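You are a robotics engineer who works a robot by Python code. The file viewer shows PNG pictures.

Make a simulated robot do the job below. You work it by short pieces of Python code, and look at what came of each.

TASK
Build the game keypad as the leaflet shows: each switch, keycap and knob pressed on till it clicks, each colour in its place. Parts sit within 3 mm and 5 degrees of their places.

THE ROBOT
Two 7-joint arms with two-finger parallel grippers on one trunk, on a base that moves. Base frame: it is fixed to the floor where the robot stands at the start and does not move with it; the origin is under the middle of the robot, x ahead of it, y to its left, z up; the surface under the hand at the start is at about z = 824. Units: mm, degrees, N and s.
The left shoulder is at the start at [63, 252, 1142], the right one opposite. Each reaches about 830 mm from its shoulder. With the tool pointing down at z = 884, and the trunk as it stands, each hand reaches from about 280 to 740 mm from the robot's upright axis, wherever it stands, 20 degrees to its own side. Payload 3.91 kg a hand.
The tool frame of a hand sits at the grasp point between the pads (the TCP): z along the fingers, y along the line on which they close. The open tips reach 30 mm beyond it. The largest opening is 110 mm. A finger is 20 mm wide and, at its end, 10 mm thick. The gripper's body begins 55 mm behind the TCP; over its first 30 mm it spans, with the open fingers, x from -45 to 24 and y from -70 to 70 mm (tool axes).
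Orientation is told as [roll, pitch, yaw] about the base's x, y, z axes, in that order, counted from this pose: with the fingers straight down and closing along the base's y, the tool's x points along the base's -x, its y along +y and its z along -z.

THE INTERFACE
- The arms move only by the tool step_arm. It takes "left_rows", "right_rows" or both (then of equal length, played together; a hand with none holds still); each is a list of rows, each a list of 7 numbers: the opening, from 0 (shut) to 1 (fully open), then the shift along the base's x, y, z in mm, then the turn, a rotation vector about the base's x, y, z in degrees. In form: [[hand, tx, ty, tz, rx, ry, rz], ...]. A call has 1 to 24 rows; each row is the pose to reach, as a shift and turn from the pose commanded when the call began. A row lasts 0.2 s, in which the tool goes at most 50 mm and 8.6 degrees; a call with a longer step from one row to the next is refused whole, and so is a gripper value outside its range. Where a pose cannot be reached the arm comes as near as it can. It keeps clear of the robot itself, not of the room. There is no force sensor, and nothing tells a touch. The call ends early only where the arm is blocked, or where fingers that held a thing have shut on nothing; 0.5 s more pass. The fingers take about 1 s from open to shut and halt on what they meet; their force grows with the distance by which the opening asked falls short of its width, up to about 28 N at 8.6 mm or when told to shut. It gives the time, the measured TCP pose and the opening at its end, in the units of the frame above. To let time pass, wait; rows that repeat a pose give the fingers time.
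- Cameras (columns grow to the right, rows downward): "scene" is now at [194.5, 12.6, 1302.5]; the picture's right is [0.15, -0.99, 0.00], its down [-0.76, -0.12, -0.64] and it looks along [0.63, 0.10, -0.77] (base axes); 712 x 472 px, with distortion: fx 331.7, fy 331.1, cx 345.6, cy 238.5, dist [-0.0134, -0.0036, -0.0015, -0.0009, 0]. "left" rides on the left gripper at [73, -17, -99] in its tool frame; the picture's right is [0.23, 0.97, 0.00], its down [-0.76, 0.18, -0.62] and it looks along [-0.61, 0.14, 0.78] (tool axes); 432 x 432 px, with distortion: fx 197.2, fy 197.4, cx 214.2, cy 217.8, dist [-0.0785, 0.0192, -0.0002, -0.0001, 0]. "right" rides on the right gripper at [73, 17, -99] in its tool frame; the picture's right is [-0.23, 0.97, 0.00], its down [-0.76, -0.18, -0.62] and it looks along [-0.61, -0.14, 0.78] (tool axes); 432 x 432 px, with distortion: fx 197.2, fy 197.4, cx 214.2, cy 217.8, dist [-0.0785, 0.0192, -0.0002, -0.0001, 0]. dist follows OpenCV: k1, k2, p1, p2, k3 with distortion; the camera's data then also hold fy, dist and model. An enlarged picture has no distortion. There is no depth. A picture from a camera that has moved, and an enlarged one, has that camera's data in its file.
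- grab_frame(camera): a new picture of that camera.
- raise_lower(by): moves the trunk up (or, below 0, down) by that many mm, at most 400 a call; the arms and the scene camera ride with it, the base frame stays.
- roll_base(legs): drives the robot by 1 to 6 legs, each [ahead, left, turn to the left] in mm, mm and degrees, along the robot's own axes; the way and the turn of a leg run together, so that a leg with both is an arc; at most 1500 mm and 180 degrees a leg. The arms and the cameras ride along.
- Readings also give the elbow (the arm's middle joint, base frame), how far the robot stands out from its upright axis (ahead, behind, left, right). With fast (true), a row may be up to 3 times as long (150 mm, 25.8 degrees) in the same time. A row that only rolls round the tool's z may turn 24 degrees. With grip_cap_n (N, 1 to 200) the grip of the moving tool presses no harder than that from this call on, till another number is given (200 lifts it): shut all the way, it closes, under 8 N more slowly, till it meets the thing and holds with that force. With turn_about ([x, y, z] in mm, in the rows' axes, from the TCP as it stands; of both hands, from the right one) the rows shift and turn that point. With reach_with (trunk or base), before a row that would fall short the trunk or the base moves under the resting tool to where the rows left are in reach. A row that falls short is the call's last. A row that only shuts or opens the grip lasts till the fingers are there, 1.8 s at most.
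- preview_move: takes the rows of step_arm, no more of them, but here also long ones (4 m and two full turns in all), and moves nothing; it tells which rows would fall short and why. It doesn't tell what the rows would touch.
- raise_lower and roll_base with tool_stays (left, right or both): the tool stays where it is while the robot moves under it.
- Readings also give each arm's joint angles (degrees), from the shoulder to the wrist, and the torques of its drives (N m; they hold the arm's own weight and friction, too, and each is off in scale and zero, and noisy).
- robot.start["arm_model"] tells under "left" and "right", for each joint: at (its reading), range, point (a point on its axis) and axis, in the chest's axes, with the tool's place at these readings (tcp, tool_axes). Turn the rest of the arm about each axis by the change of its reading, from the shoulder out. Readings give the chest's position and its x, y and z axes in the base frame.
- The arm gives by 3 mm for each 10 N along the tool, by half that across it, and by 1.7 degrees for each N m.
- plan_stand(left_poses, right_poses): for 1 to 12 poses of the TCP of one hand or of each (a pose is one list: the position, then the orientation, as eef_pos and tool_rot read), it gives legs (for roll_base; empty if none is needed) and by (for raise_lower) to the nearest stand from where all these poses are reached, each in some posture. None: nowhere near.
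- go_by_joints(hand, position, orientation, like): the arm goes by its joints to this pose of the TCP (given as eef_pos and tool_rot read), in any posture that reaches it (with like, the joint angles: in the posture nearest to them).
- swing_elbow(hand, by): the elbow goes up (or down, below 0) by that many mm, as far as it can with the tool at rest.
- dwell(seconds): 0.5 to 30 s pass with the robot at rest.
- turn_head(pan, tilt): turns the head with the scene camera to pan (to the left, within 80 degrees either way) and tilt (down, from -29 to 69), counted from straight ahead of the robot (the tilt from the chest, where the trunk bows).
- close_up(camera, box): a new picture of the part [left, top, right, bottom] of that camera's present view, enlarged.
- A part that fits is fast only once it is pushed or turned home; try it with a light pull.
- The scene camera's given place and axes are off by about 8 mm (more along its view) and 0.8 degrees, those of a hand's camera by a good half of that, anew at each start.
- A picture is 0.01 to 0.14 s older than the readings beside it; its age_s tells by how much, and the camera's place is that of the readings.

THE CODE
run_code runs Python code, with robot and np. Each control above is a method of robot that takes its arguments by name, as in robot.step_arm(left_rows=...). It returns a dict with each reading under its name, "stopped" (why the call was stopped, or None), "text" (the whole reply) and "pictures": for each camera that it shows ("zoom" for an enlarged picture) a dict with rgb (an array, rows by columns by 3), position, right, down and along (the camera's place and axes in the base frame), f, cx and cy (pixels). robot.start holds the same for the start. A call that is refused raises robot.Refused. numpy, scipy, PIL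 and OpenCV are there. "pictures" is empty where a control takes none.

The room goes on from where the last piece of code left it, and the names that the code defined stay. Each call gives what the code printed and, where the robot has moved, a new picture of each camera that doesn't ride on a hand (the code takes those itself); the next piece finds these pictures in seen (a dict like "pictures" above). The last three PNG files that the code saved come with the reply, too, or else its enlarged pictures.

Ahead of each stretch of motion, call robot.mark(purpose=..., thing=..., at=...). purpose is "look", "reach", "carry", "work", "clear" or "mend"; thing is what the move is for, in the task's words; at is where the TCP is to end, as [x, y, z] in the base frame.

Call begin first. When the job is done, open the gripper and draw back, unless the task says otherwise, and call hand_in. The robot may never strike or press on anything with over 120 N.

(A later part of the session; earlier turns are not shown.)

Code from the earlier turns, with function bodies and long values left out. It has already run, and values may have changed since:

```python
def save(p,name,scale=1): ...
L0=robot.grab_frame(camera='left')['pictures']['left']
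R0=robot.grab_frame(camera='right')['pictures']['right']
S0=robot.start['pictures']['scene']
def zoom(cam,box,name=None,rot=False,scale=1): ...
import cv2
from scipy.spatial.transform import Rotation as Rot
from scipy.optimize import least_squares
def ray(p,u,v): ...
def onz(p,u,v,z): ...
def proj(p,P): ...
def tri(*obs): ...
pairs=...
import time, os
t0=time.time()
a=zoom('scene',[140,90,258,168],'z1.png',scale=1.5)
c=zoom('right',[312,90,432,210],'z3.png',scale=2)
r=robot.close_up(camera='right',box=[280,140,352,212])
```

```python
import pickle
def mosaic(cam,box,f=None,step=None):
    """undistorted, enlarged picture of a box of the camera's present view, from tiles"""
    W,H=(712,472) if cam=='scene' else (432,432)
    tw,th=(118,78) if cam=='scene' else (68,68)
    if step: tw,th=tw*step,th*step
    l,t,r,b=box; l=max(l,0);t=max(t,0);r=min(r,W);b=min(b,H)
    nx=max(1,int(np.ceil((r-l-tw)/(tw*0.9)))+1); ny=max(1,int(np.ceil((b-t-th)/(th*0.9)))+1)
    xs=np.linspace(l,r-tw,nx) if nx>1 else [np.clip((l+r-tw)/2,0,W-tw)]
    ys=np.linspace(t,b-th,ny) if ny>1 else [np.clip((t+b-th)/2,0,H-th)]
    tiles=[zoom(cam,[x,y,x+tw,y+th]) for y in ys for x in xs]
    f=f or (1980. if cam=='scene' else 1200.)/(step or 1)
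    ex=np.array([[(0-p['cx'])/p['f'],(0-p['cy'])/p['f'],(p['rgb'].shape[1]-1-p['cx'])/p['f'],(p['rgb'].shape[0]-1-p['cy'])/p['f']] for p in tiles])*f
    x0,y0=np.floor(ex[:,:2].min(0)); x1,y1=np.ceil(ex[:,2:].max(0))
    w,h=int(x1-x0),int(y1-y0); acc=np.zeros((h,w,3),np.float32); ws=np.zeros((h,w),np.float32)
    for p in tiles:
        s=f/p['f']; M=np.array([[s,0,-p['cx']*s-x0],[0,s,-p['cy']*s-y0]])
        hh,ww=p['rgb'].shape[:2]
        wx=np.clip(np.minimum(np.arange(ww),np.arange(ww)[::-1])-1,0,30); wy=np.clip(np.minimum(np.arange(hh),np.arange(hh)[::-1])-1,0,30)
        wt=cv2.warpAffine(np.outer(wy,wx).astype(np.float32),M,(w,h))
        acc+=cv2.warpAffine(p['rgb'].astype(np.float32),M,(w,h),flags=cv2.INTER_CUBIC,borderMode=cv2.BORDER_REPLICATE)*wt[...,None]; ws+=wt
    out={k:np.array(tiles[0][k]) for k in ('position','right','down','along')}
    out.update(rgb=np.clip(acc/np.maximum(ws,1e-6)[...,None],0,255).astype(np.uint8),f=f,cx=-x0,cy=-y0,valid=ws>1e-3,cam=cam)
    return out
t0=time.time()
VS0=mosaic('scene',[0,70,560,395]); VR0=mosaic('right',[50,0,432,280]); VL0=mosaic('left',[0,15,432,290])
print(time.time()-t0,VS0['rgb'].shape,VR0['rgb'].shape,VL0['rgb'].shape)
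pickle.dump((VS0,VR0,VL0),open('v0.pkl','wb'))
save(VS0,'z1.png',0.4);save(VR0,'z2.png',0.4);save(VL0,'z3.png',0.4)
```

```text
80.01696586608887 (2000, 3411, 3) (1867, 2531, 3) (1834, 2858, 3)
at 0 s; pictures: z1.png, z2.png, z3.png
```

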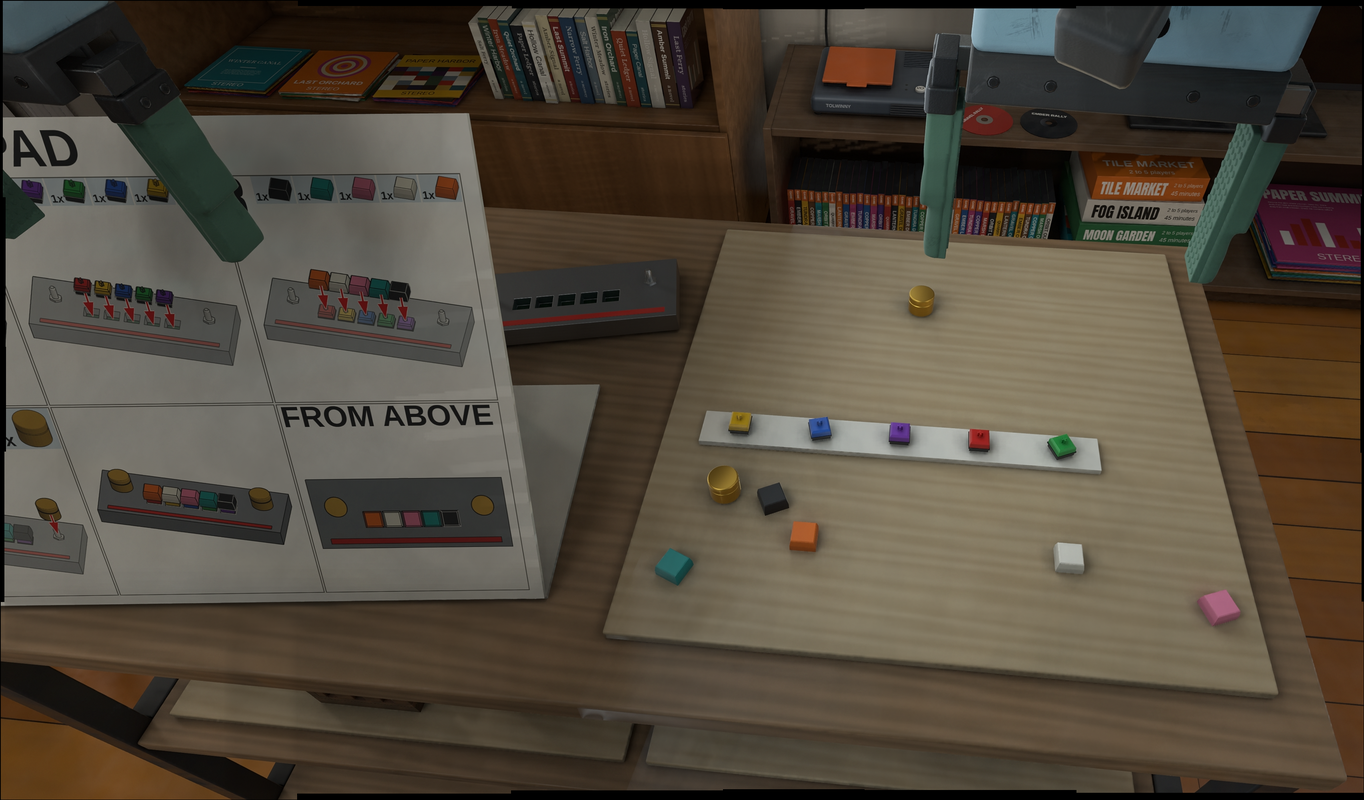

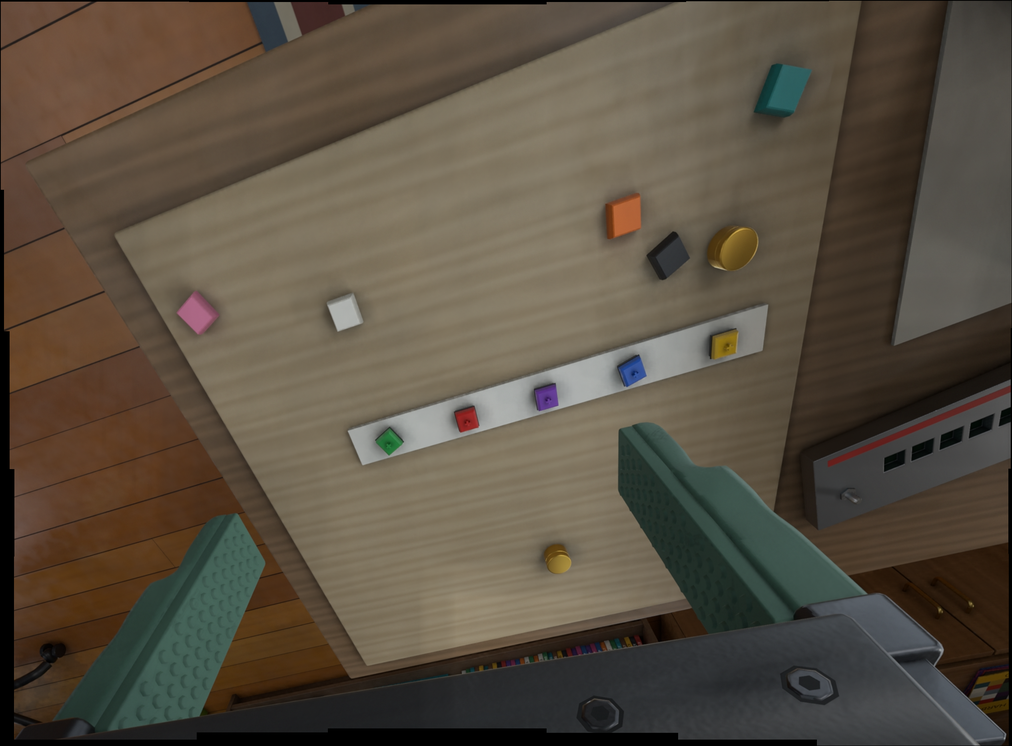

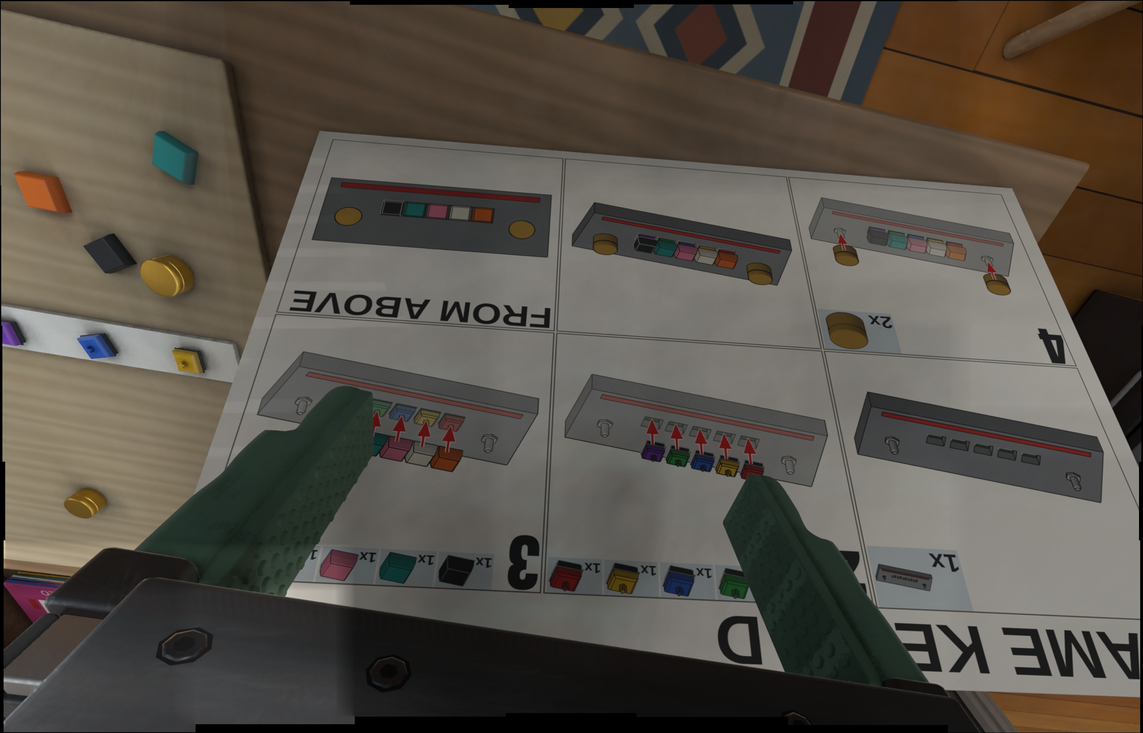

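```python
def corr(p,c):
    """camera p with mount correction c=(dx,dy,dz in camera axes, rotvec deg in camera axes)"""
    R=np.stack([p['right'],p['down'],p['along']],1); U,_,Vt=np.linalg.svd(R); R=U@Vt
    q=dict(p); q['position']=np.array(p['position'])+R@c[:3]
    R2=R@Rot.from_rotvec(np.radians(c[3:6])).as_matrix()
    q['right'],q['down'],q['along']=R2.T
    return q
pts={ # S, R, L  (0.4 scale)
'bFR':((1277,690),(115,234),None),'bBR':((1164,255),(366,665),None),'bFL':((604,632),None,(224,60)),
'sFL':((699,440),(767,305),(236,343)),'sBL':((706,410.5),(763,351),None),'sFR':((1101.5,469),(348,432),None),'sBR':((1097.5,438.5),(363,464),None),
'ys':((739,416.5),(728,347),(185,363)),'bs':((820,423),(634,372),(92,347)),'ps':((900,427.5),(547.5,399),None),'rs':((980,434),(467.5,421),None),'gs':((1063,440),(389,443),None),
'kFR':((677.5,314.5),(813,460),None),'kBR':((678,259.5),(819,529),None),'h5':((610.5,296),(894.5,460.5),None),'h2':((544,302),(981,424),None),
'stand':((600,384.5),(895,345),None),
'lBR':((543,598),None,(321,131)),'lg1':((325,591),None,(564,159)),'lg2':((277,404),None,(555,332)),'lg3':((119,594),None,(789,178)),'lg4':((47,406),None,(823,350)),'lg5':((497,401),None,(276,313)),
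'lblack':((280,189),None,(456,570)),'lblue':((116,190),None,(679,581)),'lD':((62,148),None,(741,640)),
'orange':((803.5,532),(626,215),(39,189)),'teal':((673,563),(786,88),(174,155)),'black':((772,494.5),(670,256),(106,252)),'white':((1069.5,554),(344,311.5),None),'pink':((1220,604),(196,312),None),
'knob1':((722.5,477.5),(738,249),(161,276)),'knob2':((922,294.5),(559,564),(81,507)),
}
names=list(pts); V=[VS0,VR0,VL0]
X0=np.array([tri(*[(V[i],(o[0]+.5)/.4,(o[1]+.5)/.4) for i,o in enumerate(pts[n]) if o])[0] for n in names])
groups=[['bFR','bBR','bFL'],['sFL','sBL','sFR','sBR'],['ys','bs','ps','rs','gs'],['kFR','kBR','h5','h2'],['orange','teal','black','white','pink'],['knob1','knob2']]
def res(x):
    C=x[:18].reshape(3,6); X=x[18:].reshape(-1,3); r=[]
    W=[corr(V[i],C[i]) for i in range(3)]
    for n,P in zip(names,X):
        for i,o in enumerate(pts[n]):
            if o: r+=list((proj(W[i],P)[0]*.4-.5-np.array(o))/0.8)
    for g in groups:
        z=np.array([X[names.index(n),2] for n in g]); r+=list((z-z.mean())/0.2)
    r+=list(C[0]/[4,4,7,.5,.5,.5]);r+=list(C[1]/[2.5,2.5,4,.3,.3,.3]);r+=list(C[2]/[2.5,2.5,4,.3,.3,.3])
    return np.array(r)
s=least_squares(res,np.r_[np.zeros(18),X0.ravel()])
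print(s.cost*2,len(s.fun)-len(s.x)); C=s.x[:18].reshape(3,6); print(C); X=s.x[18:].reshape(-1,3)
for n,P in zip(names,X): print(n,P)
W=[corr(V[i],C[i]) for i in range(3)]
LP=X[[i for i,n in enumerate(names) if n[0]=='l']]; c=LP.mean(0); nrm=np.linalg.svd(LP-c)[2][2]; print(nrm,(LP-c)@nrm)
def onplane(p,u,v,c,n):
    o,d=ray(p,u,v); return o+d*((c-o)@n)/(d@n)
print('top right',onplane(W[0],468/.4,114/.4,c,nrm),'top',onplane(W[0],3/.4,119/.4,c,nrm),'bottom left',onplane(W[2],1012/.4,189/.4,c,nrm))
```

```text
63.04717254891355 72
[[ -8.71   1.1  -10.25   0.27  -0.2    0.22]
 [ -1.4    1.02   3.68   0.12   0.54   0.41]
 [ -1.47  -0.15   0.49  -0.19   0.04  -0.2 ]]
bFR [ 401.53 -209.37  833.04]
bBR [ 815.2  -185.13  833.  ]
bFL [377.04 207.34 832.97]
sFL [533.69 187.5  836.48]
sBL [563.53 190.12 836.48]
sFR [ 551.66 -112.49  836.46]
sBR [ 579.88 -110.46  836.47]
ys [549.81 158.25 851.21]
bs [552.4   97.28 851.16]
ps [556.63  37.37 851.2 ]
rs [559.1  -21.34 851.2 ]
gs [562.14 -81.78 851.21]
kFR [655.19 238.41 846.52]
kBR [726.47 259.44 846.53]
h5 [670.46 302.37 846.48]
h2 [653.55 356.41 846.49]
stand [583.5  285.58 829.76]
lBR [395.36 255.83 830.88]
lg1 [375.49 396.45 837.54]
lg2 [441.1  407.41 948.26]
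lg3 [353.32 530.11 836.87]
lg4 [417.56 539.89 951.36]
lg5 [462.28 275.33 950.34]
lblack [ 507.97  383.98 1056.83]
lblue [ 493.36  472.46 1057.01]
lD [ 502.95  499.07 1074.54]
orange [462.17  93.03 842.18]
teal [426.56 174.98 841.93]
black [489.43 120.4  842.12]
white [472.35 -86.01 842.09]
pink [ 450.26 -179.87  842.06]
knob1 [493.5  156.65 850.09]
knob2 [708.91  35.12 849.95]
[-0.85 -0.14  0.51] [-0.46 -0.06 -0.99 -0.44  1.87  0.73  0.77  0.77 -2.2 ]
top right [ 545.25  280.02 1088.69] top [ 504.8   524.02 1088.89] bottom left [325.93 669.29 830.64]
at 0 s; pictures: none, as the robot has not moved
```

```python
AM=robot.start['arm_model']
def fk(hand,q,cp,cax):
    m=AM[hand]; P=np.array(m['point']+[m['tcp']],float); A=np.array(m['axis'],float); T=np.array(m['tool_axes'],float).T
    for i in range(7):
        R=Rot.from_rotvec(A[i]/np.linalg.norm(A[i])*np.radians(q[i]-m['at'][i])).as_matrix()
        P[i+1:]=(P[i+1:]-P[i])@R.T+P[i]; A[i+1:]=A[i+1:]@R.T; T=R@T
    Cx=np.array(cax).T
    return P@Cx.T+np.array(cp), Cx@T
st=robot.start
for h in ('left','right'):
    P,T=fk(h,st[h+'_joint angles'],st['chest position'],st['chest axes']); print(P,T)
P,T=fk('right',st['right_joint angles'],st['chest position'],st['chest axes'])
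Sc=corr(S0,C[0])
def raydist(p,u,v,a,b):
    o,d=ray(p,u,v); e=(b-a)/np.linalg.norm(b-a); n=np.cross(d,e); n/=np.linalg.norm(n)
    t=np.linalg.solve(np.stack([d,-e,n],1),a-o); return abs(t[2]),t[1]
for uv in [(555,55),(575,72),(600,86),(640,99),(680,106),(710,106)]: print(uv,raydist(Sc,*uv,P[5],P[3]))
for uv in [(432,10),(526,20),(434,38),(513,50),(402,40),(399,88),(543,65),(380,95),(540,110)]: print(uv,raydist(Sc,*uv,P[7],P[5]))
a=zoom('scene',[350,0,712,200],'z1.png',scale=1.5)
print(robot.plan_stand(left_poses=[[650,415,880,0,0,-73],[450,-180,870,0,0,-60],[427,175,870,0,0,-60],[709,35,870,0,0,-60]])['text'])
print(robot.plan_stand(right_poses=[[650,415,880,0,0,107],[450,-180,870,0,0,60],[427,175,870,0,0,60],[709,35,870,0,0,60]])['text'])
```

```text
[[  62.92  181.3  1142.63]
 [  62.92  251.3  1142.63]
 [  83.57  337.87 1187.93]
 [ 160.78  532.08 1295.13]
 [ 260.8   509.77 1302.55]
 [ 445.5   412.97 1289.58]
 [ 445.45  413.03 1234.57]
 [ 445.41  413.19 1099.65]] [[-1. -0. -0.]
 [-0.  1.  0.]
 [ 0.  0. -1.]]
[[  62.92 -182.7  1142.63]
 [  62.92 -252.7  1142.63]
 [ 158.99 -277.33 1154.01]
 [ 389.23 -307.02 1189.92]
 [ 443.21 -226.53 1224.  ]
 [ 497.5   -36.05 1290.44]
 [ 497.49  -36.02 1235.43]
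 [ 497.59  -35.95 1100.46]] [[-1.  0.  0.]
 [ 0.  1.  0.]
 [-0.  0. -1.]]
(555, 55) (np.float64(54.69307276255221), np.float64(86.75374058082511))
(575, 72) (np.float64(56.66773359235116), np.float64(105.5545339798332))
(600, 86) (np.float64(55.60097166826527), np.float64(125.66848529702042))
(640, 99) (np.float64(49.41838530196138), np.float64(152.8310923480956))
(680, 106) (np.float64(40.62456028444336), np.float64(176.06518367675622))
(710, 106) (np.float64(31.930457741017136), np.float64(190.04658345387918))
(432, 10) (np.float64(34.92988650128093), np.float64(124.91384171215455))
(526, 20) (np.float64(36.33318374750755), np.float64(125.10216983766763))
(434, 38) (np.float64(29.544555549033152), np.float64(104.82379304963574))
(513, 50) (np.float64(34.55390842158617), np.float64(103.58833298958854))
(402, 40) (np.float64(55.808022914372565), np.float64(102.75397273384152))
(399, 88) (np.float64(53.58534057910164), np.float64(61.49009710288079))
(543, 65) (np.float64(59.97340014762473), np.float64(98.32252758653655))
(380, 95) (np.float64(70.77470773095811), np.float64(55.328026529847584))
(540, 110) (np.float64(71.99520774877026), np.float64(65.13052100056663))
legs: [[0.0, 0.0, -30.0]]
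by: 0.0
legs: [[0.0, 75.0, 0.0], [0.0, 0.0, 60.0]]
by: 0.0
at 0 s; pictures: scene, z1.png
```

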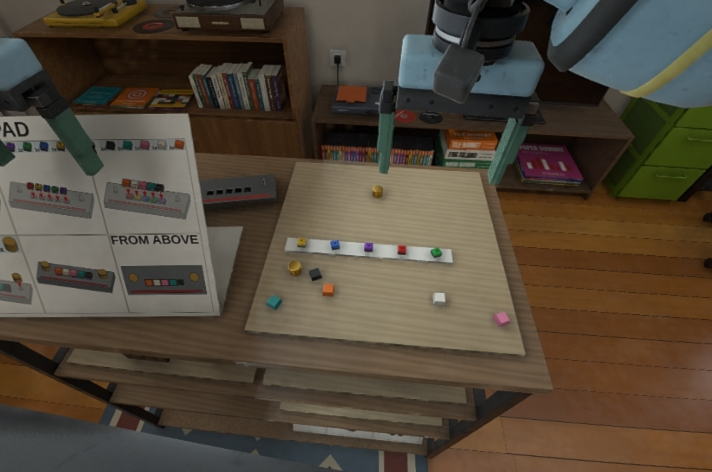

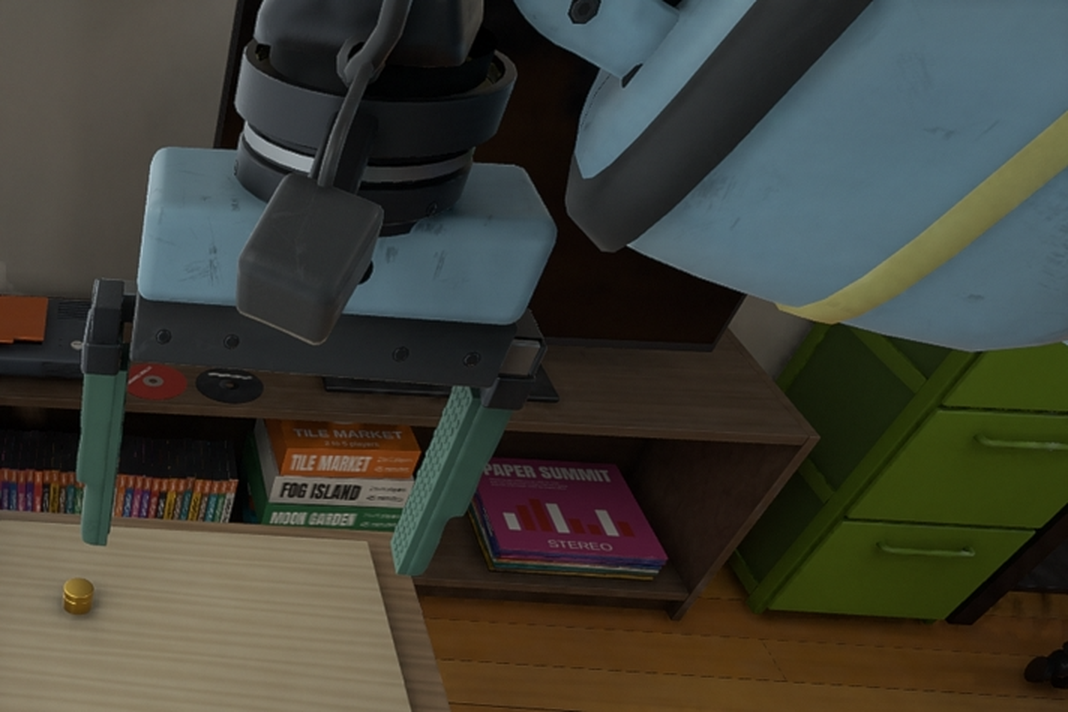

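```python
LA=np.array([395.4,255.8,830.]); LU=np.array([545.3,280.,1089.])-LA; LV=np.array([326,669.3,830.])-LA
def leafdist(P):
    P=np.atleast_2d(P)-LA; a=np.clip(P@LU/(LU@LU),0,1); b=np.clip(P@LV/(LV@LV),0,1)
    return np.linalg.norm(P-a[:,None]*LU-b[:,None]*LV,axis=1)
def armclear(S,E,Wr):
    t=np.linspace(0,1,30)[:,None]; rad=np.interp(t[:,0]*309,[0,65,75,309],[45,45,57,57])
    return min((leafdist(Wr+(E-Wr)*t)-rad).min(),(leafdist(S+(E-S)*t)-65).min())
def elbow(S,Wr,sw,side):
    d=Wr-S; D=np.linalg.norm(d); u=d/D; l1,l2=334.2,308.7
    if D>l1+l2-5: return None
    a=(l1*l1-l2*l2+D*D)/(2*D); r=np.sqrt(l1*l1-a*a)
    up=np.array([0,0,1.])-u[2]*u; up/=np.linalg.norm(up); lf=np.cross(up,u)
    return S+a*u+r*(np.cos(np.radians(sw))*up+side*np.sin(np.radians(sw))*lf)
targets={'kL':np.array([650,415,1080.]),'h1':np.array([648,375,1070.]),'h5':np.array([670,302,1070.])}
for side,nm in((1,'L'),(-1,'R')):
  for sz in (1142,1252):
    for th in (20,30,45,60,76):
      for bx in (0,):
        best=[]
        for by in range(-400,500,25):
            h=np.radians(-side*th); S=np.array([bx+63*np.cos(h)-side*252*np.sin(h),by+63*np.sin(h)+side*252*np.cos(h),sz])
            cl=[]
            for sw in (0,30,45,60,80):
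                c_=[armclear(S,E,w) if (E:=elbow(S,w,sw,side)) is not None else -999 for w in targets.values()]
                cl.append(min(c_))
            best.append((max(cl),by,S,np.array(cl)))
        b=max(best,key=lambda x:x[0]); print(nm,sz,th,'by',b[1],b[2].round(),b[3].round())
```

```text
L 1142 20 by 225 [ 145.  440. 1142.] [ 16.  18.  13.   0. -31.]
L 1142 30 by 325 [ 181.  512. 1142.] [ 23.  31.  29.  20. -19.]
L 1142 45 by 450 [ 223.  584. 1142.] [ 30.  42.  44.  29. -18.]
L 1142 60 by 475 [ 250.  546. 1142.] [ 39.  49.  51.  35. -14.]
L 1142 76 by 475 [ 260.  475. 1142.] [ 43.  49.  49.  42. -12.]
L 1252 20 by 225 [ 145.  440. 1252.] [27. 29. 25. 16. -7.]
L 1252 30 by 300 [ 181.  487. 1252.] [36. 41. 38. 32. 10.]
L 1252 45 by 425 [ 223.  559. 1252.] [42. 51. 52. 49. 38.]
L 1252 60 by 475 [ 250.  546. 1252.] [50. 58. 58. 56. 46.]
L 1252 76 by 475 [ 260.  475. 1252.] [55. 59. 58. 54. 40.]
R 1142 20 by 475 [ 145.  260. 1142.] [ 13.   8.  -1. -15. -34.]
R 1142 30 by 475 [ 181.  288. 1142.] [ 24.  18.   9.  -6. -25.]
R 1142 45 by 475 [ 223.  341. 1142.] [ 35.  27.  17.   0. -23.]
R 1142 60 by 475 [ 250.  404. 1142.] [ 41.  28.  17.  -1. -32.]
R 1142 76 by 400 [ 260.  400. 1142.] [ 43.  31.  19.   1. -29.]
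R 1252 20 by 475 [ 145.  260. 1252.] [ 24.  20.  13.   1. -21.]
R 1252 30 by 475 [ 181.  288. 1252.] [ 36.  30.  23.  10. -14.]
R 1252 45 by 475 [ 223.  341. 1252.] [ 47.  40.  31.  17. -11.]
R 1252 60 by 475 [ 250.  404. 1252.] [ 54.  42.  31.  15. -16.]
R 1252 76 by 400 [ 260.  400. 1252.] [ 56.  44.  34.  18. -14.]
at 0 s; pictures: none, as the robot has not moved
```

```python
robot.mark(purpose='look',thing='room between the base and the table',at=[497,-34,1100])
r=robot.turn_head(pan=0,tilt=69); print(r['text'])
print({k:v for k,v in r['pictures'].get('scene',{}).items() if k!='rgb'})
```

```text
t: 1.2
left_eef_pos: [444.9, 414.6, 1099.1]
left_tool_rot: [0.0, 0.0, 0.0]
left_width: 110.3
left_joint angles: [1.8, 119.9, 31.1, 104.3, 116.9, -86.5, 27.7]
left_joint torques: [11.06, 11.36, 8.48, -3.47, -0.03, -0.06, 0.09]
left_elbow: [160.3, 532.6, 1293.0]
right_eef_pos: [497.1, -33.7, 1099.8]
right_tool_rot: [0.0, 0.0, 0.0]
right_width: 110.0
right_joint angles: [123.1, 14.3, -73.4, 86.5, -84.3, 108.5, -105.9]
right_joint torques: [17.68, -1.63, 8.63, -0.11, 0.01, 0.02, 0.32]
right_elbow: [387.3, -306.1, 1189.8]
trunk travel left (down, up): [-405.0, 110.0]
robot x, y, heading: [3.0, 2.9, 0.1]
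stands out: [543.0, 289.0, 612.0, 377.0]
chest position: [45.0, -0.7, 1151.5]
chest axes: [[0.8962, 0.0, -0.4437], [0.0, 1.0, 0.0], [0.4437, 0.0, 0.8962]]
head pan, tilt: [0.0, 68.7]
{}
at 1 s; pictures: scene
```

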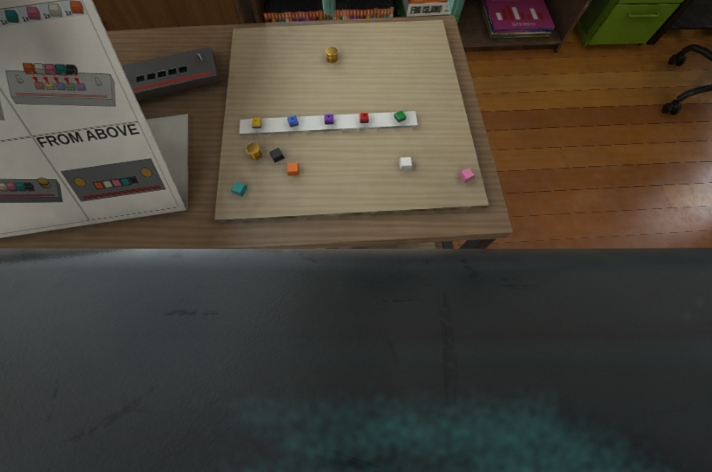

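```python
VS1=mosaic('scene',[110,10,510,240]); pickle.dump(VS1,open('vs1.pkl','wb'))
def ease(n):
    t=np.arange(1,n+1)/n; return 0.5-0.5*np.cos(np.pi*t)
rows=[[1,-100*s,0,20*s,0,0,-50*s] for s in ease(10)]
pv=robot.preview_move(left_rows=rows); print(pv)
```

```text
{'stopped': None, 'text': 'every row is in reach', 'every row is in reach': '', 'pictures': {}}
at 1 s; pictures: scene, 139_zoom.png, 140_zoom.png, 141_zoom.png
```

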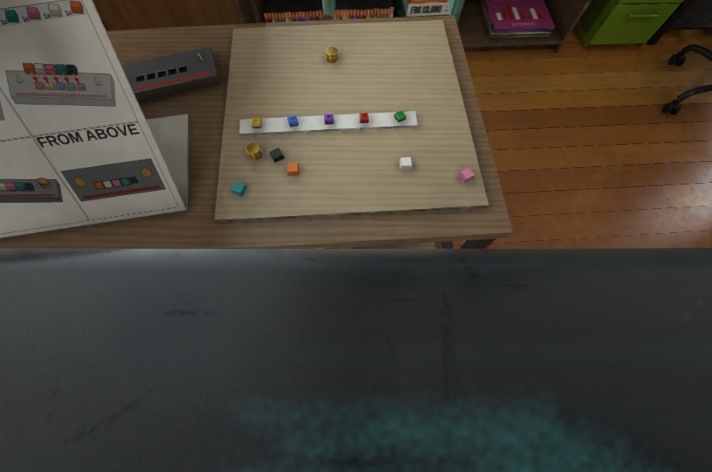

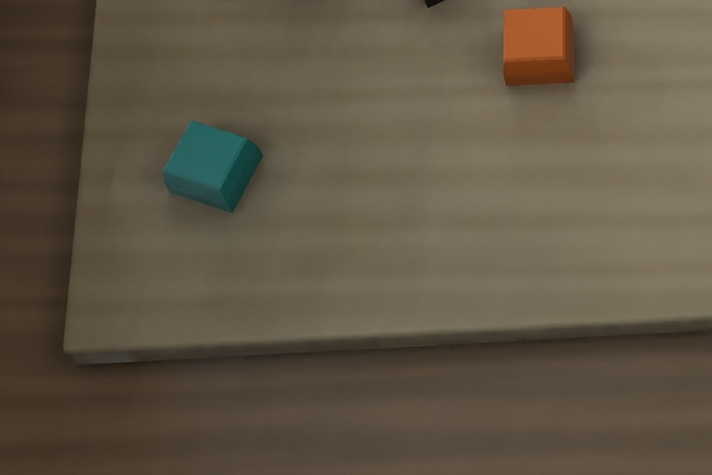

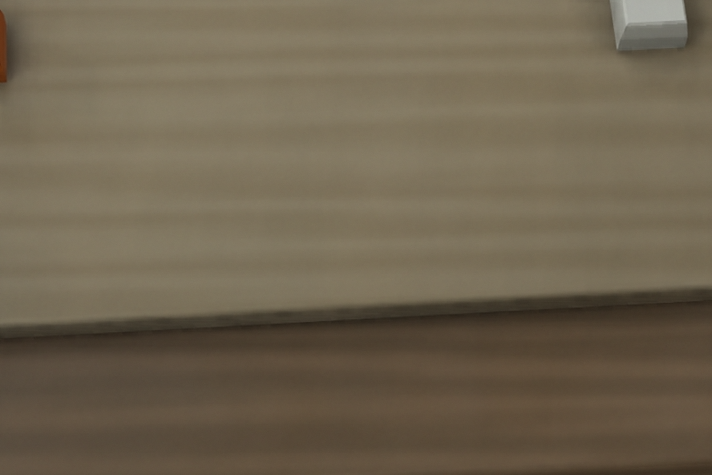

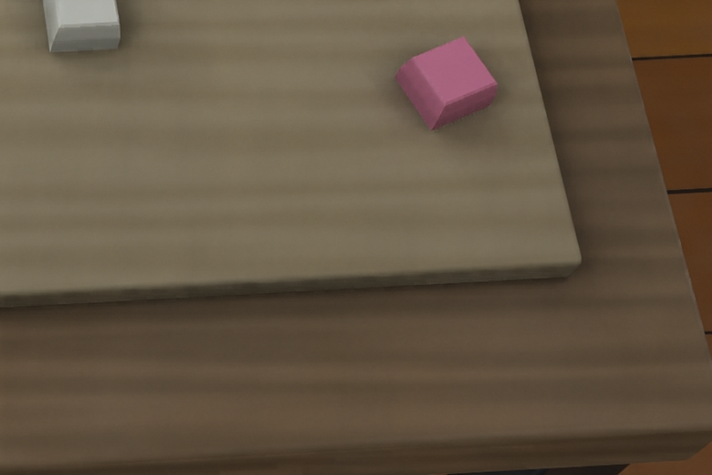

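```python
robot.mark(purpose='look',thing='room between the base and the table',at=[345,415,1119])
r=robot.step_arm(left_rows=rows); print(r['text'])
L1=robot.grab_frame(camera='left')['pictures']['left']; save(L1,'l.png',2)
print({k:v for k,v in L1.items() if k!='rgb'})
```

```text
t: 3.5
left_eef_pos: [345.8, 414.3, 1118.3]
left_tool_rot: [0.1, -0.3, -50.0]
left_width: 110.3
left_joint angles: [19.0, 100.9, 32.8, 121.6, 113.2, -104.8, -11.6]
left_joint torques: [7.57, 12.62, 7.92, -2.43, 0.12, -0.18, 0.14]
left_elbow: [98.5, 577.6, 1219.9]
right_eef_pos: [497.1, -33.8, 1099.8]
right_tool_rot: [0.0, 0.0, 0.0]
right_width: 110.0
right_joint angles: [123.1, 14.3, -73.4, 86.5, -84.3, 108.5, -105.9]
right_joint torques: [17.7, -1.59, 8.52, -0.22, -0.01, 0.06, 0.34]
right_elbow: [387.3, -306.1, 1189.8]
left joints allow a turn about the tool's z of: [160.0, -210.0]
trunk travel left (down, up): [-405.0, 110.0]
robot x, y, heading: [3.0, 2.9, 0.1]
stands out: [543.0, 289.0, 649.0, 377.0]
chest position: [45.0, -0.7, 1151.5]
chest axes: [[0.8962, 0.0, -0.4437], [0.0, 1.0, 0.0], [0.4437, 0.0, 0.8962]]
head pan, tilt: [0.0, 68.7]
{'position': array([ 284.5,  459.6, 1217.4]), 'right': array([ 0.6,  0.8, -0. ]), 'down': array([ 0.62, -0.47,  0.63]), 'along': array([ 0.5 , -0.38, -0.78]), 'f': 197.2, 'cx': 214.2, 'cy': 217.8, 'fy': 197.4, 'dist': array([-0.08,  0.02, -0.  , -0.  ,  0.  ]), 'model': 'radial', 'age_s': 0.046}
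at 4 s; pictures: scene, l.png
```

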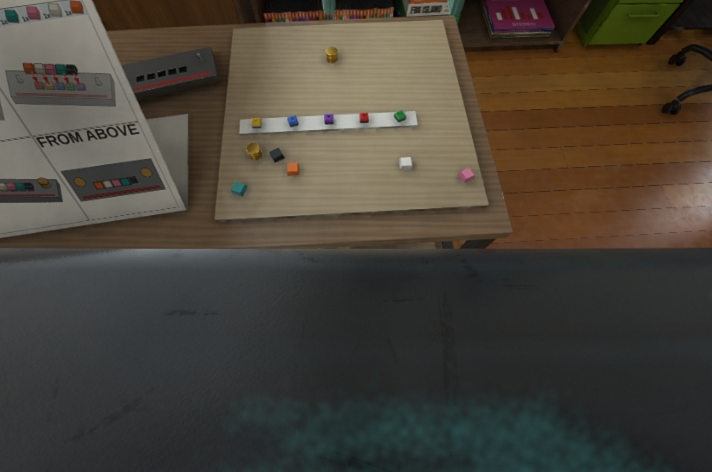

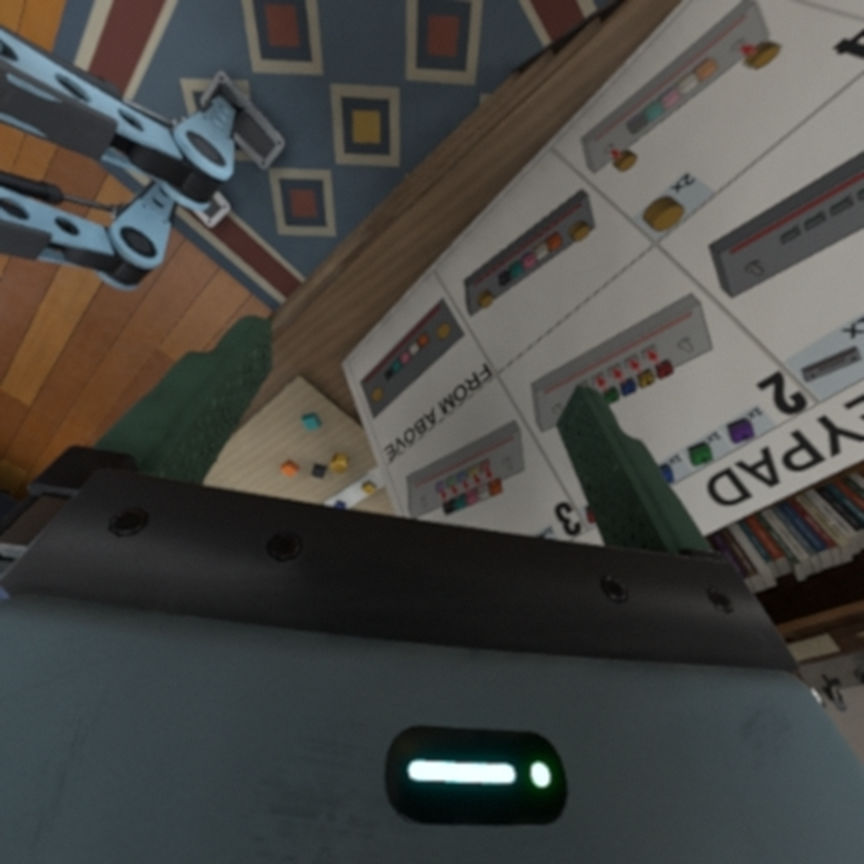

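```python
for uv in [(222,70),(286,143),(264,170),(231,208),(211,228)]: print('foot',onz(L1,uv[0]/2,uv[1]/2,20))
for uv,y in [((225,180),150),((205,205),70),((205,150),170),((152,275),-70),((125,290),-150),((138,243),-60),((0,28),170),((0,125),100)]:
    print('knee',uv,onplane(L1,uv[0]/2,uv[1]/2,np.array([0,y,0.]),np.array([0,1.,0])))
for uv in [(275,310),(450,120),(620,10)]: print('table edge',onz(L1,uv[0]/2,uv[1]/2,826))
a=zoom('left',[0,0,170,170],'z1.png',scale=2)
print(onz(W[0],1345/.4,775/.4,826),onz(W[0],600/.4,700/.4,826),onz(W[2],1089/.4,163/.4,826))
```

```text
foot [-104.96  151.36   20.  ]
foot [ 84.79 160.76  20.  ]
foot [88.78 70.52 20.  ]
foot [ 90.3  -72.03  20.  ]
foot [  85.82 -159.22   20.  ]
knee (225, 180) [128.48 150.   459.08]
knee (205, 205) [120.84  70.   416.18]
knee (205, 150) [ 88.46 170.   485.41]
knee (152, 275) [141.67 -70.   493.23]
knee (125, 290) [ 119.73 -150.    478.34]
knee (138, 243) [ 87.42 -60.   461.97]
knee (0, 28) [-43.2  170.   677.77]
knee (0, 125) [ -4.73 100.   703.89]
table edge [308.68 243.4  826.  ]
table edge [288.79 477.71 826.  ]
table edge [308.04 612.27 826.  ]
[ 359.89 -241.26  826.  ] [337.43 197.47 826.  ] [303.74 708.24 826.  ]
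at 4 s; pictures: z1.png
```

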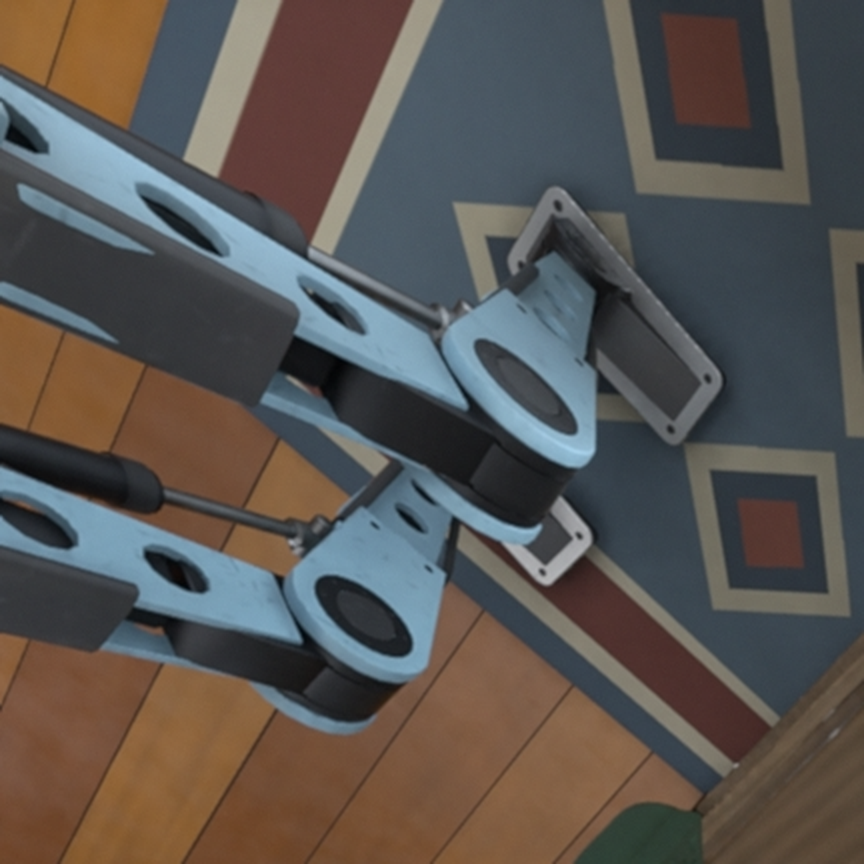

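```python
def Rz(d): 
    c,s=np.cos(np.radians(d)),np.sin(np.radians(d)); return np.array([[c,-s,0],[s,c,0],[0,0,1]])
seq=[('purple',[557,37,872],93),('h5',[670,302,878],107),('green',[562,-82,872],125),('h1',[648,375,878],107),('yellow',[550,158,872],93),('h2',[653,356,890],107),
('orange',[462,93,865],93),('h1',[648,375,888],107),('white',[472,-86,865],93)]
seq2=[('purple',[557,37,872],93),('h1',[648,375,888],107),('pink',[450,-180,865],120),('h3',[659,338,888],107),('teal',[427,175,865],70),('kL',[650,415,890],107),('knob2',[709,35,870],100)]
for th,bx,by in [(40,75,153),(30,100,187),(45,85,134),(55,80,93)]:
    print('== stand',th,bx,by,'shoulder',(Rz(th)@[63,-252,1142]+[bx,by,0]).round())
    for sq in (seq,seq2):
        rows=[]
        for n,p,yaw in sq:
            q=Rz(-th)@(np.array(p)-[bx,by,0]); rows.append([0.3,*map(float,q-np.array([497.1,-33.7,1099.8])),0,0,float(yaw-th)])
        try: print(robot.preview_move(right_rows=rows)['text'])
        except Exception as e: print('E',e)
    S=Rz(th)@[63,-252,1142]+[bx,by,0]
    for n,w in targets.items(): print(n,[ (sw,round(armclear(S,elbow(S,w,sw,-1),w)),round(elbow(S,w,sw,-1)[2])) for sw in (30,60,90,105,120,135)])
```

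```text
== stand 40 75 153 shoulder [ 285.    0. 1142.]
right hand would fall short: row 1, 2, 3, 4, 5, 6, 7, 8, 9 (row 1: joint 7 at its end (1 is at the shoulder); short by 60.0 mm and 6.0 degrees; the last pose is in reach with the trunk moved by 50.0 mm; with reach_with the robot looks for a place from which the rows are in reach)
right hand would fall short: row 1, 2, 3, 4, 5, 6, 7 (row 1: joint 7 at its end (1 is at the shoulder); short by 60.0 mm and 6.0 degrees; another posture of the arm reaches the last pose; with reach_with the robot looks for a place from which the rows are in reach)
kL [(30, 34, 1248), (60, 30, 1190), (90, 24, 1109), (105, 22, 1068), (120, 20, 1029), (135, 18, 996)]
h1 [(30, 31, 1262), (60, 33, 1195), (90, 33, 1104), (105, 33, 1057), (120, 33, 1013), (135, 31, 975)]
h5 [(30, 53, 1280), (60, 63, 1205), (90, 67, 1104), (105, 66, 1051), (120, 64, 1002), (135, 61, 960)]
== stand 30 100 187 shoulder [ 281.    0. 1142.]
right hand would fall short: row 1, 2, 3, 4, 5, 6, 7, 8, 9 (row 1: joint 7 at its end (1 is at the shoulder); short by 59.0 mm and 9.0 degrees; the last pose is in reach with the trunk moved by 50.0 mm; with reach_with the robot looks for a place from which the rows are in reach)
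right hand would fall short: row 1, 2, 3, 4, 5, 6, 7 (row 1: joint 7 at its end (1 is at the shoulder); short by 59.0 mm and 9.0 degrees; another posture of the arm reaches the last pose; with reach_with the robot looks for a place from which the rows are in reach)
kL [(30, 32, 1246), (60, 27, 1188), (90, 21, 1109), (105, 19, 1069), (120, 18, 1031), (135, 15, 998)]
h1 [(30, 29, 1260), (60, 31, 1194), (90, 32, 1104), (105, 31, 1057), (120, 31, 1014), (135, 29, 976)]
h5 [(30, 52, 1278), (60, 62, 1204), (90, 66, 1104), (105, 65, 1052), (120, 63, 1003), (135, 60, 962)]
== stand 45 85 134 shoulder [ 308.    0. 1142.]
right hand would fall short: row 1, 2, 3, 4, 5, 6, 7, 8, 9 (row 1: joint 4, 7 at its end (1 is at the shoulder); short by 44.0 mm and 4.0 degrees; the last pose is in reach with the trunk moved by 100.0 mm; with reach_with the robot looks for a place from which the rows are in reach)
right hand would fall short: row 1, 2, 3, 4, 5, 6, 7 (row 1: joint 4, 7 at its end (1 is at the shoulder); short by 44.0 mm and 4.0 degrees; another posture of the arm reaches the last pose; with reach_with the robot looks for a place from which the rows are in reach)
kL [(30, 42, 1258), (60, 40, 1195), (90, 35, 1109), (105, 33, 1065), (120, 31, 1023), (135, 29, 988)]
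h1 [(30, 37, 1271), (60, 40, 1200), (90, 41, 1104), (105, 41, 1054), (120, 40, 1007), (135, 38, 967)]
h5 [(30, 58, 1288), (60, 68, 1210), (90, 72, 1103), (105, 72, 1048), (120, 69, 997), (135, 65, 953)]
== stand 55 80 93 shoulder [ 323.    0. 1142.]
right hand would fall short: row 1, 2, 3, 4, 5, 6, 7, 8, 9 (row 1: joint 4 at its end (1 is at the shoulder); short by 166.0 mm and 12.0 degrees; the last pose is in reach with the trunk moved by 100.0 mm; with reach_with the robot looks for a place from which the rows are in reach)
right hand would fall short: row 1, 2, 3, 4, 5, 6, 7 (row 1: joint 4 at its end (1 is at the shoulder); short by 166.0 mm and 12.0 degrees; another posture of the arm reaches the last pose; with reach_with the robot looks for a place from which the rows are in reach)
kL [(30, 46, 1264), (60, 47, 1199), (90, 42, 1109), (105, 40, 1063), (120, 38, 1020), (135, 35, 983)]
h1 [(30, 41, 1276), (60, 45, 1203), (90, 46, 1104), (105, 45, 1052), (120, 44, 1004), (135, 42, 963)]
h5 [(30, 61, 1293), (60, 72, 1213), (90, 76, 1103), (105, 75, 1047), (120, 72, 994), (135, 68, 949)]
at 4 s; pictures: scene
```

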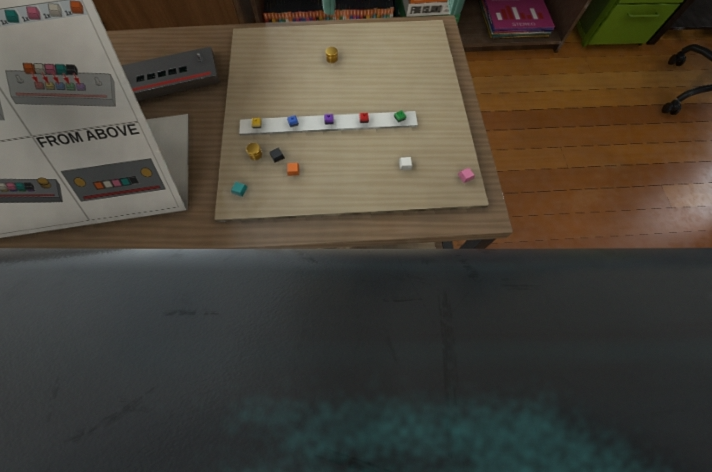

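```python
parts={'purple':([557,37,872],-87),'green':([562,-82,872],-55),'yellow':([550,158,872],-87),'orange':([462,93,865],-87),'white':([472,-86,865],-87),'pink':([450,-180,865],-60),'teal':([427,175,865],-20),'black':([489,120,865],-60),'knob1':([493,157,870],-40),'knob2':([709,35,870],-80),'kL':([650,415,890],-73)}
def test(th,bx,by,dz=0):
    print('== stand',th,bx,by,'shoulder',(Rz(th)@[63,-252,1142]+[bx,by,0]).round())
    for n,(p,yaw) in parts.items():
        rows=[]
        for pp,yy in [([600,100,1000],-50),([648,375,888],-73),([620,150,930],-73),(np.array(p)+[0,0,50],yaw),(p,yaw),(np.array(p)+[0,0,50],yaw),([620,150,930],-73),([648,375,888],-73)]:
            q=Rz(-th)@(np.array(pp)-[bx,by,dz]); rows.append([0.3,*map(float,q-np.array([497.1,-33.7,1099.8])),0,0,float(yy-th)])
        try: print(n,robot.preview_move(right_rows=rows)['text'][:230])
        except Exception as e: print('E',e)
test(40,75,153); test(30,100,187); test(45,85,134)
```

```text
== stand 40 75 153 shoulder [ 285.    0. 1142.]
purple every row is in reach
green every row is in reach
yellow every row is in reach
orange right hand would fall short: row 4, 5, 6, 7 (row 4: joint 4 at its end (1 is at the shoulder); short by 54.0 mm and 5.0 degrees; another posture of the arm reaches the last pose; with reach_with the robot looks for a place from wh
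white right hand would fall short: row 4, 5, 6, 7 (row 4: joint 4 at its end (1 is at the shoulder); short by 122.0 mm and 6.0 degrees; another posture of the arm reaches the last pose; with reach_with the robot looks for a place from w
pink right hand would fall short: row 4, 5, 6, 7 (row 4: joint 4 at its end (1 is at the shoulder); short by 186.0 mm and 7.0 degrees; another posture of the arm reaches the last pose; with reach_with the robot looks for a place from w
teal right hand would fall short: row 4, 5, 6, 7 (row 4: joint 4 at its end (1 is at the shoulder); short by 46.0 mm and 13.0 degrees; another posture of the arm reaches the last pose; with reach_with the robot looks for a place from w
black right hand would fall short: row 4, 5, 6 (row 4: joint 4 at its end (1 is at the shoulder); short by 17.0 mm and 2.0 degrees; another posture of the arm reaches the last pose; with reach_with the robot looks for a place from which
knob1 every row is in reach
knob2 every row is in reach
kL every row is in reach
== stand 30 100 187 shoulder [ 281.    0. 1142.]
purple every row is in reach
green every row is in reach
yellow every row is in reach
orange right hand would fall short: row 4, 5, 6, 7 (row 4: joint 4 at its end (1 is at the shoulder); short by 51.0 mm and 5.0 degrees; another posture of the arm reaches the last pose; with reach_with the robot looks for a place from wh
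white right hand would fall short: row 4, 5, 6, 7 (row 4: joint 4 at its end (1 is at the shoulder); short by 115.0 mm and 6.0 degrees; another posture of the arm reaches the last pose; with reach_with the robot looks for a place from w
pink right hand would fall short: row 4, 5, 6, 7 (row 4: joint 4 at its end (1 is at the shoulder); short by 176.0 mm and 6.0 degrees; another posture of the arm reaches the last pose; with reach_with the robot looks for a place from w
teal right hand would fall short: row 4, 5, 6, 7 (row 4: joint 4 at its end (1 is at the shoulder); short by 42.0 mm and 11.0 degrees; another posture of the arm reaches the last pose; with reach_with the robot looks for a place from w
black right hand would fall short: row 4, 6 (row 4: joint 4 at its end (1 is at the shoulder); short by 13.0 mm and 1.0 degrees; another posture of the arm reaches the last pose; with reach_with the robot looks for a place from which th
knob1 every row is in reach
knob2 every row is in reach
kL every row is in reach
== stand 45 85 134 shoulder [ 308.    0. 1142.]
purple every row is in reach
green every row is in reach
yellow every row is in reach
orange right hand would fall short: row 4, 5, 6, 7 (row 4: joint 4 at its end (1 is at the shoulder); short by 74.0 mm and 7.0 degrees; another posture of the arm reaches the last pose; with reach_with the robot looks for a place from wh
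white right hand would fall short: row 4, 5, 6, 7 (row 4: joint 4 at its end (1 is at the shoulder); short by 158.0 mm and 8.0 degrees; another posture of the arm reaches the last pose; with reach_with the robot looks for a place from w
pink right hand would fall short: row 4, 5, 6, 7 (row 4: joint 4 at its end (1 is at the shoulder); short by 233.0 mm and 8.0 degrees; another posture of the arm reaches the last pose; with reach_with the robot looks for a place from w
teal right hand would fall short: row 4, 5, 6, 7 (row 4: joint 4 at its end (1 is at the shoulder); short by 71.0 mm and 19.0 degrees; another posture of the arm reaches the last pose; with reach_with the robot looks for a place from w
black right hand would fall short: row 4, 5, 6 (row 4: joint 4 at its end (1 is at the shoulder); short by 37.0 mm and 4.0 degrees; another posture of the arm reaches the last pose; with reach_with the robot looks for a place from which
knob1 right hand would fall short: row 4, 6 (row 4: joint 4 at its end (1 is at the shoulder); short by 12.0 mm and 3.0 degrees; another posture of the arm reaches the last pose; with reach_with the robot looks for a place from which th
knob2 every row is in reach
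kL every row is in reach
at 4 s; pictures: scene
```

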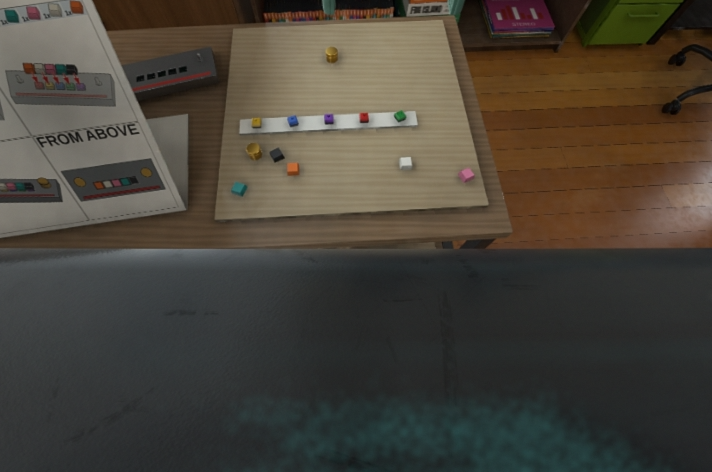

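```python
robot.mark(purpose='look',thing='the way round the table to the keypad',at=[497,-34,1100])
r=robot.turn_head(pan=-62,tilt=45)
S2=robot.grab_frame(camera='scene')['pictures']['scene']
print({k:v for k,v in S2.items() if k!='rgb'}, VS1['position'])
def ortho(p,z,xr,yr,res):
    xs=np.arange(xr[1],xr[0],-res); ys=np.arange(yr[1],yr[0],-res)
    G=np.stack(list(np.meshgrid(xs,ys,indexing='ij'))+[np.full((len(xs),len(ys)),float(z))],-1).reshape(-1,3)
    uv=proj(p,G); dep=(G-p['position'])@p['along']; bad=dep<0.45*np.linalg.norm(G-p['position'],axis=1); uv[bad]=-10
    uv=uv.reshape(len(xs),len(ys),2).astype(np.float32)
    return cv2.remap(p['rgb'],uv[...,0],uv[...,1],cv2.INTER_LINEAR)
def floormap(ps,name):
    ims=[]
    for p in ps:
        im=ortho(p,0,(-800,2200),(-2000,1200),5).copy()
        for x in range(-500,2200,500): cv2.line(im,(0,(2200-x)//5),(640,(2200-x)//5),(0,255,255),1); cv2.putText(im,str(x),(2,(2200-x)//5-3),0,0.4,(255,255,255))
        for y in range(-1500,1200,500): cv2.line(im,((1200-y)//5,0),((1200-y)//5,600),(0,255,255),1); cv2.putText(im,str(y),((1200-y)//5+2,590),0,0.4,(255,255,255))
        ims.append(im)
    save(np.hstack(ims),name)
floormap([S0,S2],'z1.png')
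print('table back',onz(W[0],490/.4,207/.4,826),onz(W[0],760/.4,222/.4,826),onz(W[1],351/.4,677/.4,826))
```

```text
{'position': array([ 153.9,  -78.3, 1310.6]), 'right': array([-0.88, -0.47,  0.  ]), 'down': array([-0.33,  0.62, -0.71]), 'along': array([ 0.33, -0.62, -0.71]), 'f': 331.7, 'cx': 345.6, 'cy': 238.5, 'fy': 331.1, 'dist': array([-0.01, -0.  , -0.  , -0.  ,  0.  ]), 'model': 'radial', 'age_s': 0.019} [ 171.9   -0.1 1279.4]
table back [804.23 484.13 826.  ] [819.46 205.24 826.  ] [ 838.34 -212.87  826.  ]
at 5 s; pictures: scene, z1.png
```

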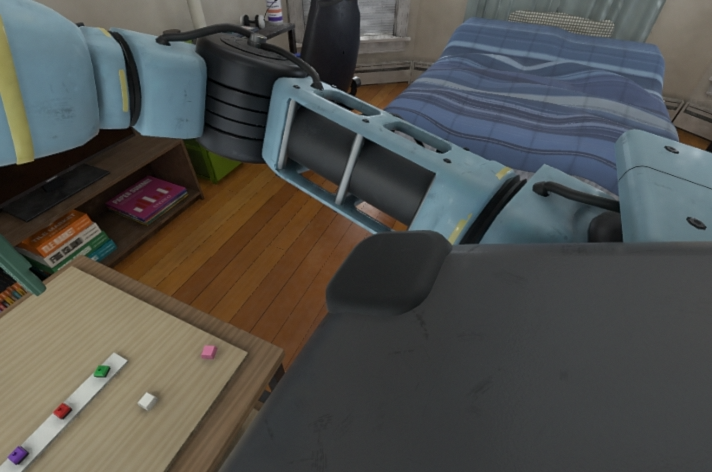

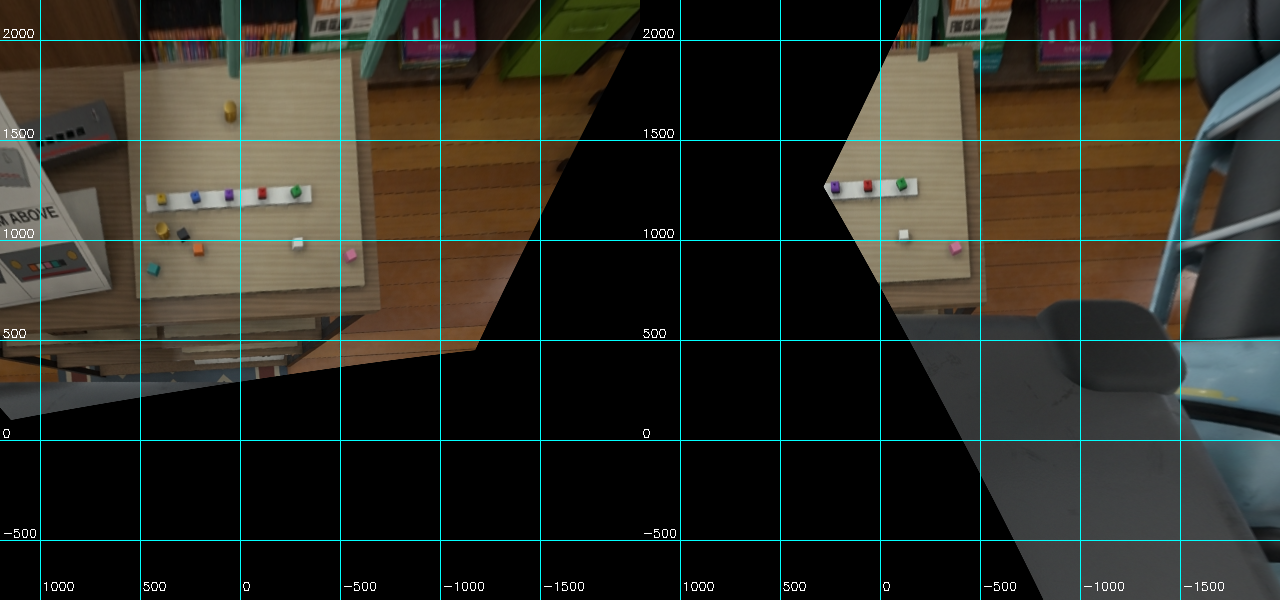

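```python
floormap([R0,L1],'z1.png')
a=zoom('left',[0,130,130,260],'z2.png',scale=2)
```

```text
at 5 s; pictures: z1.png, z2.png
```

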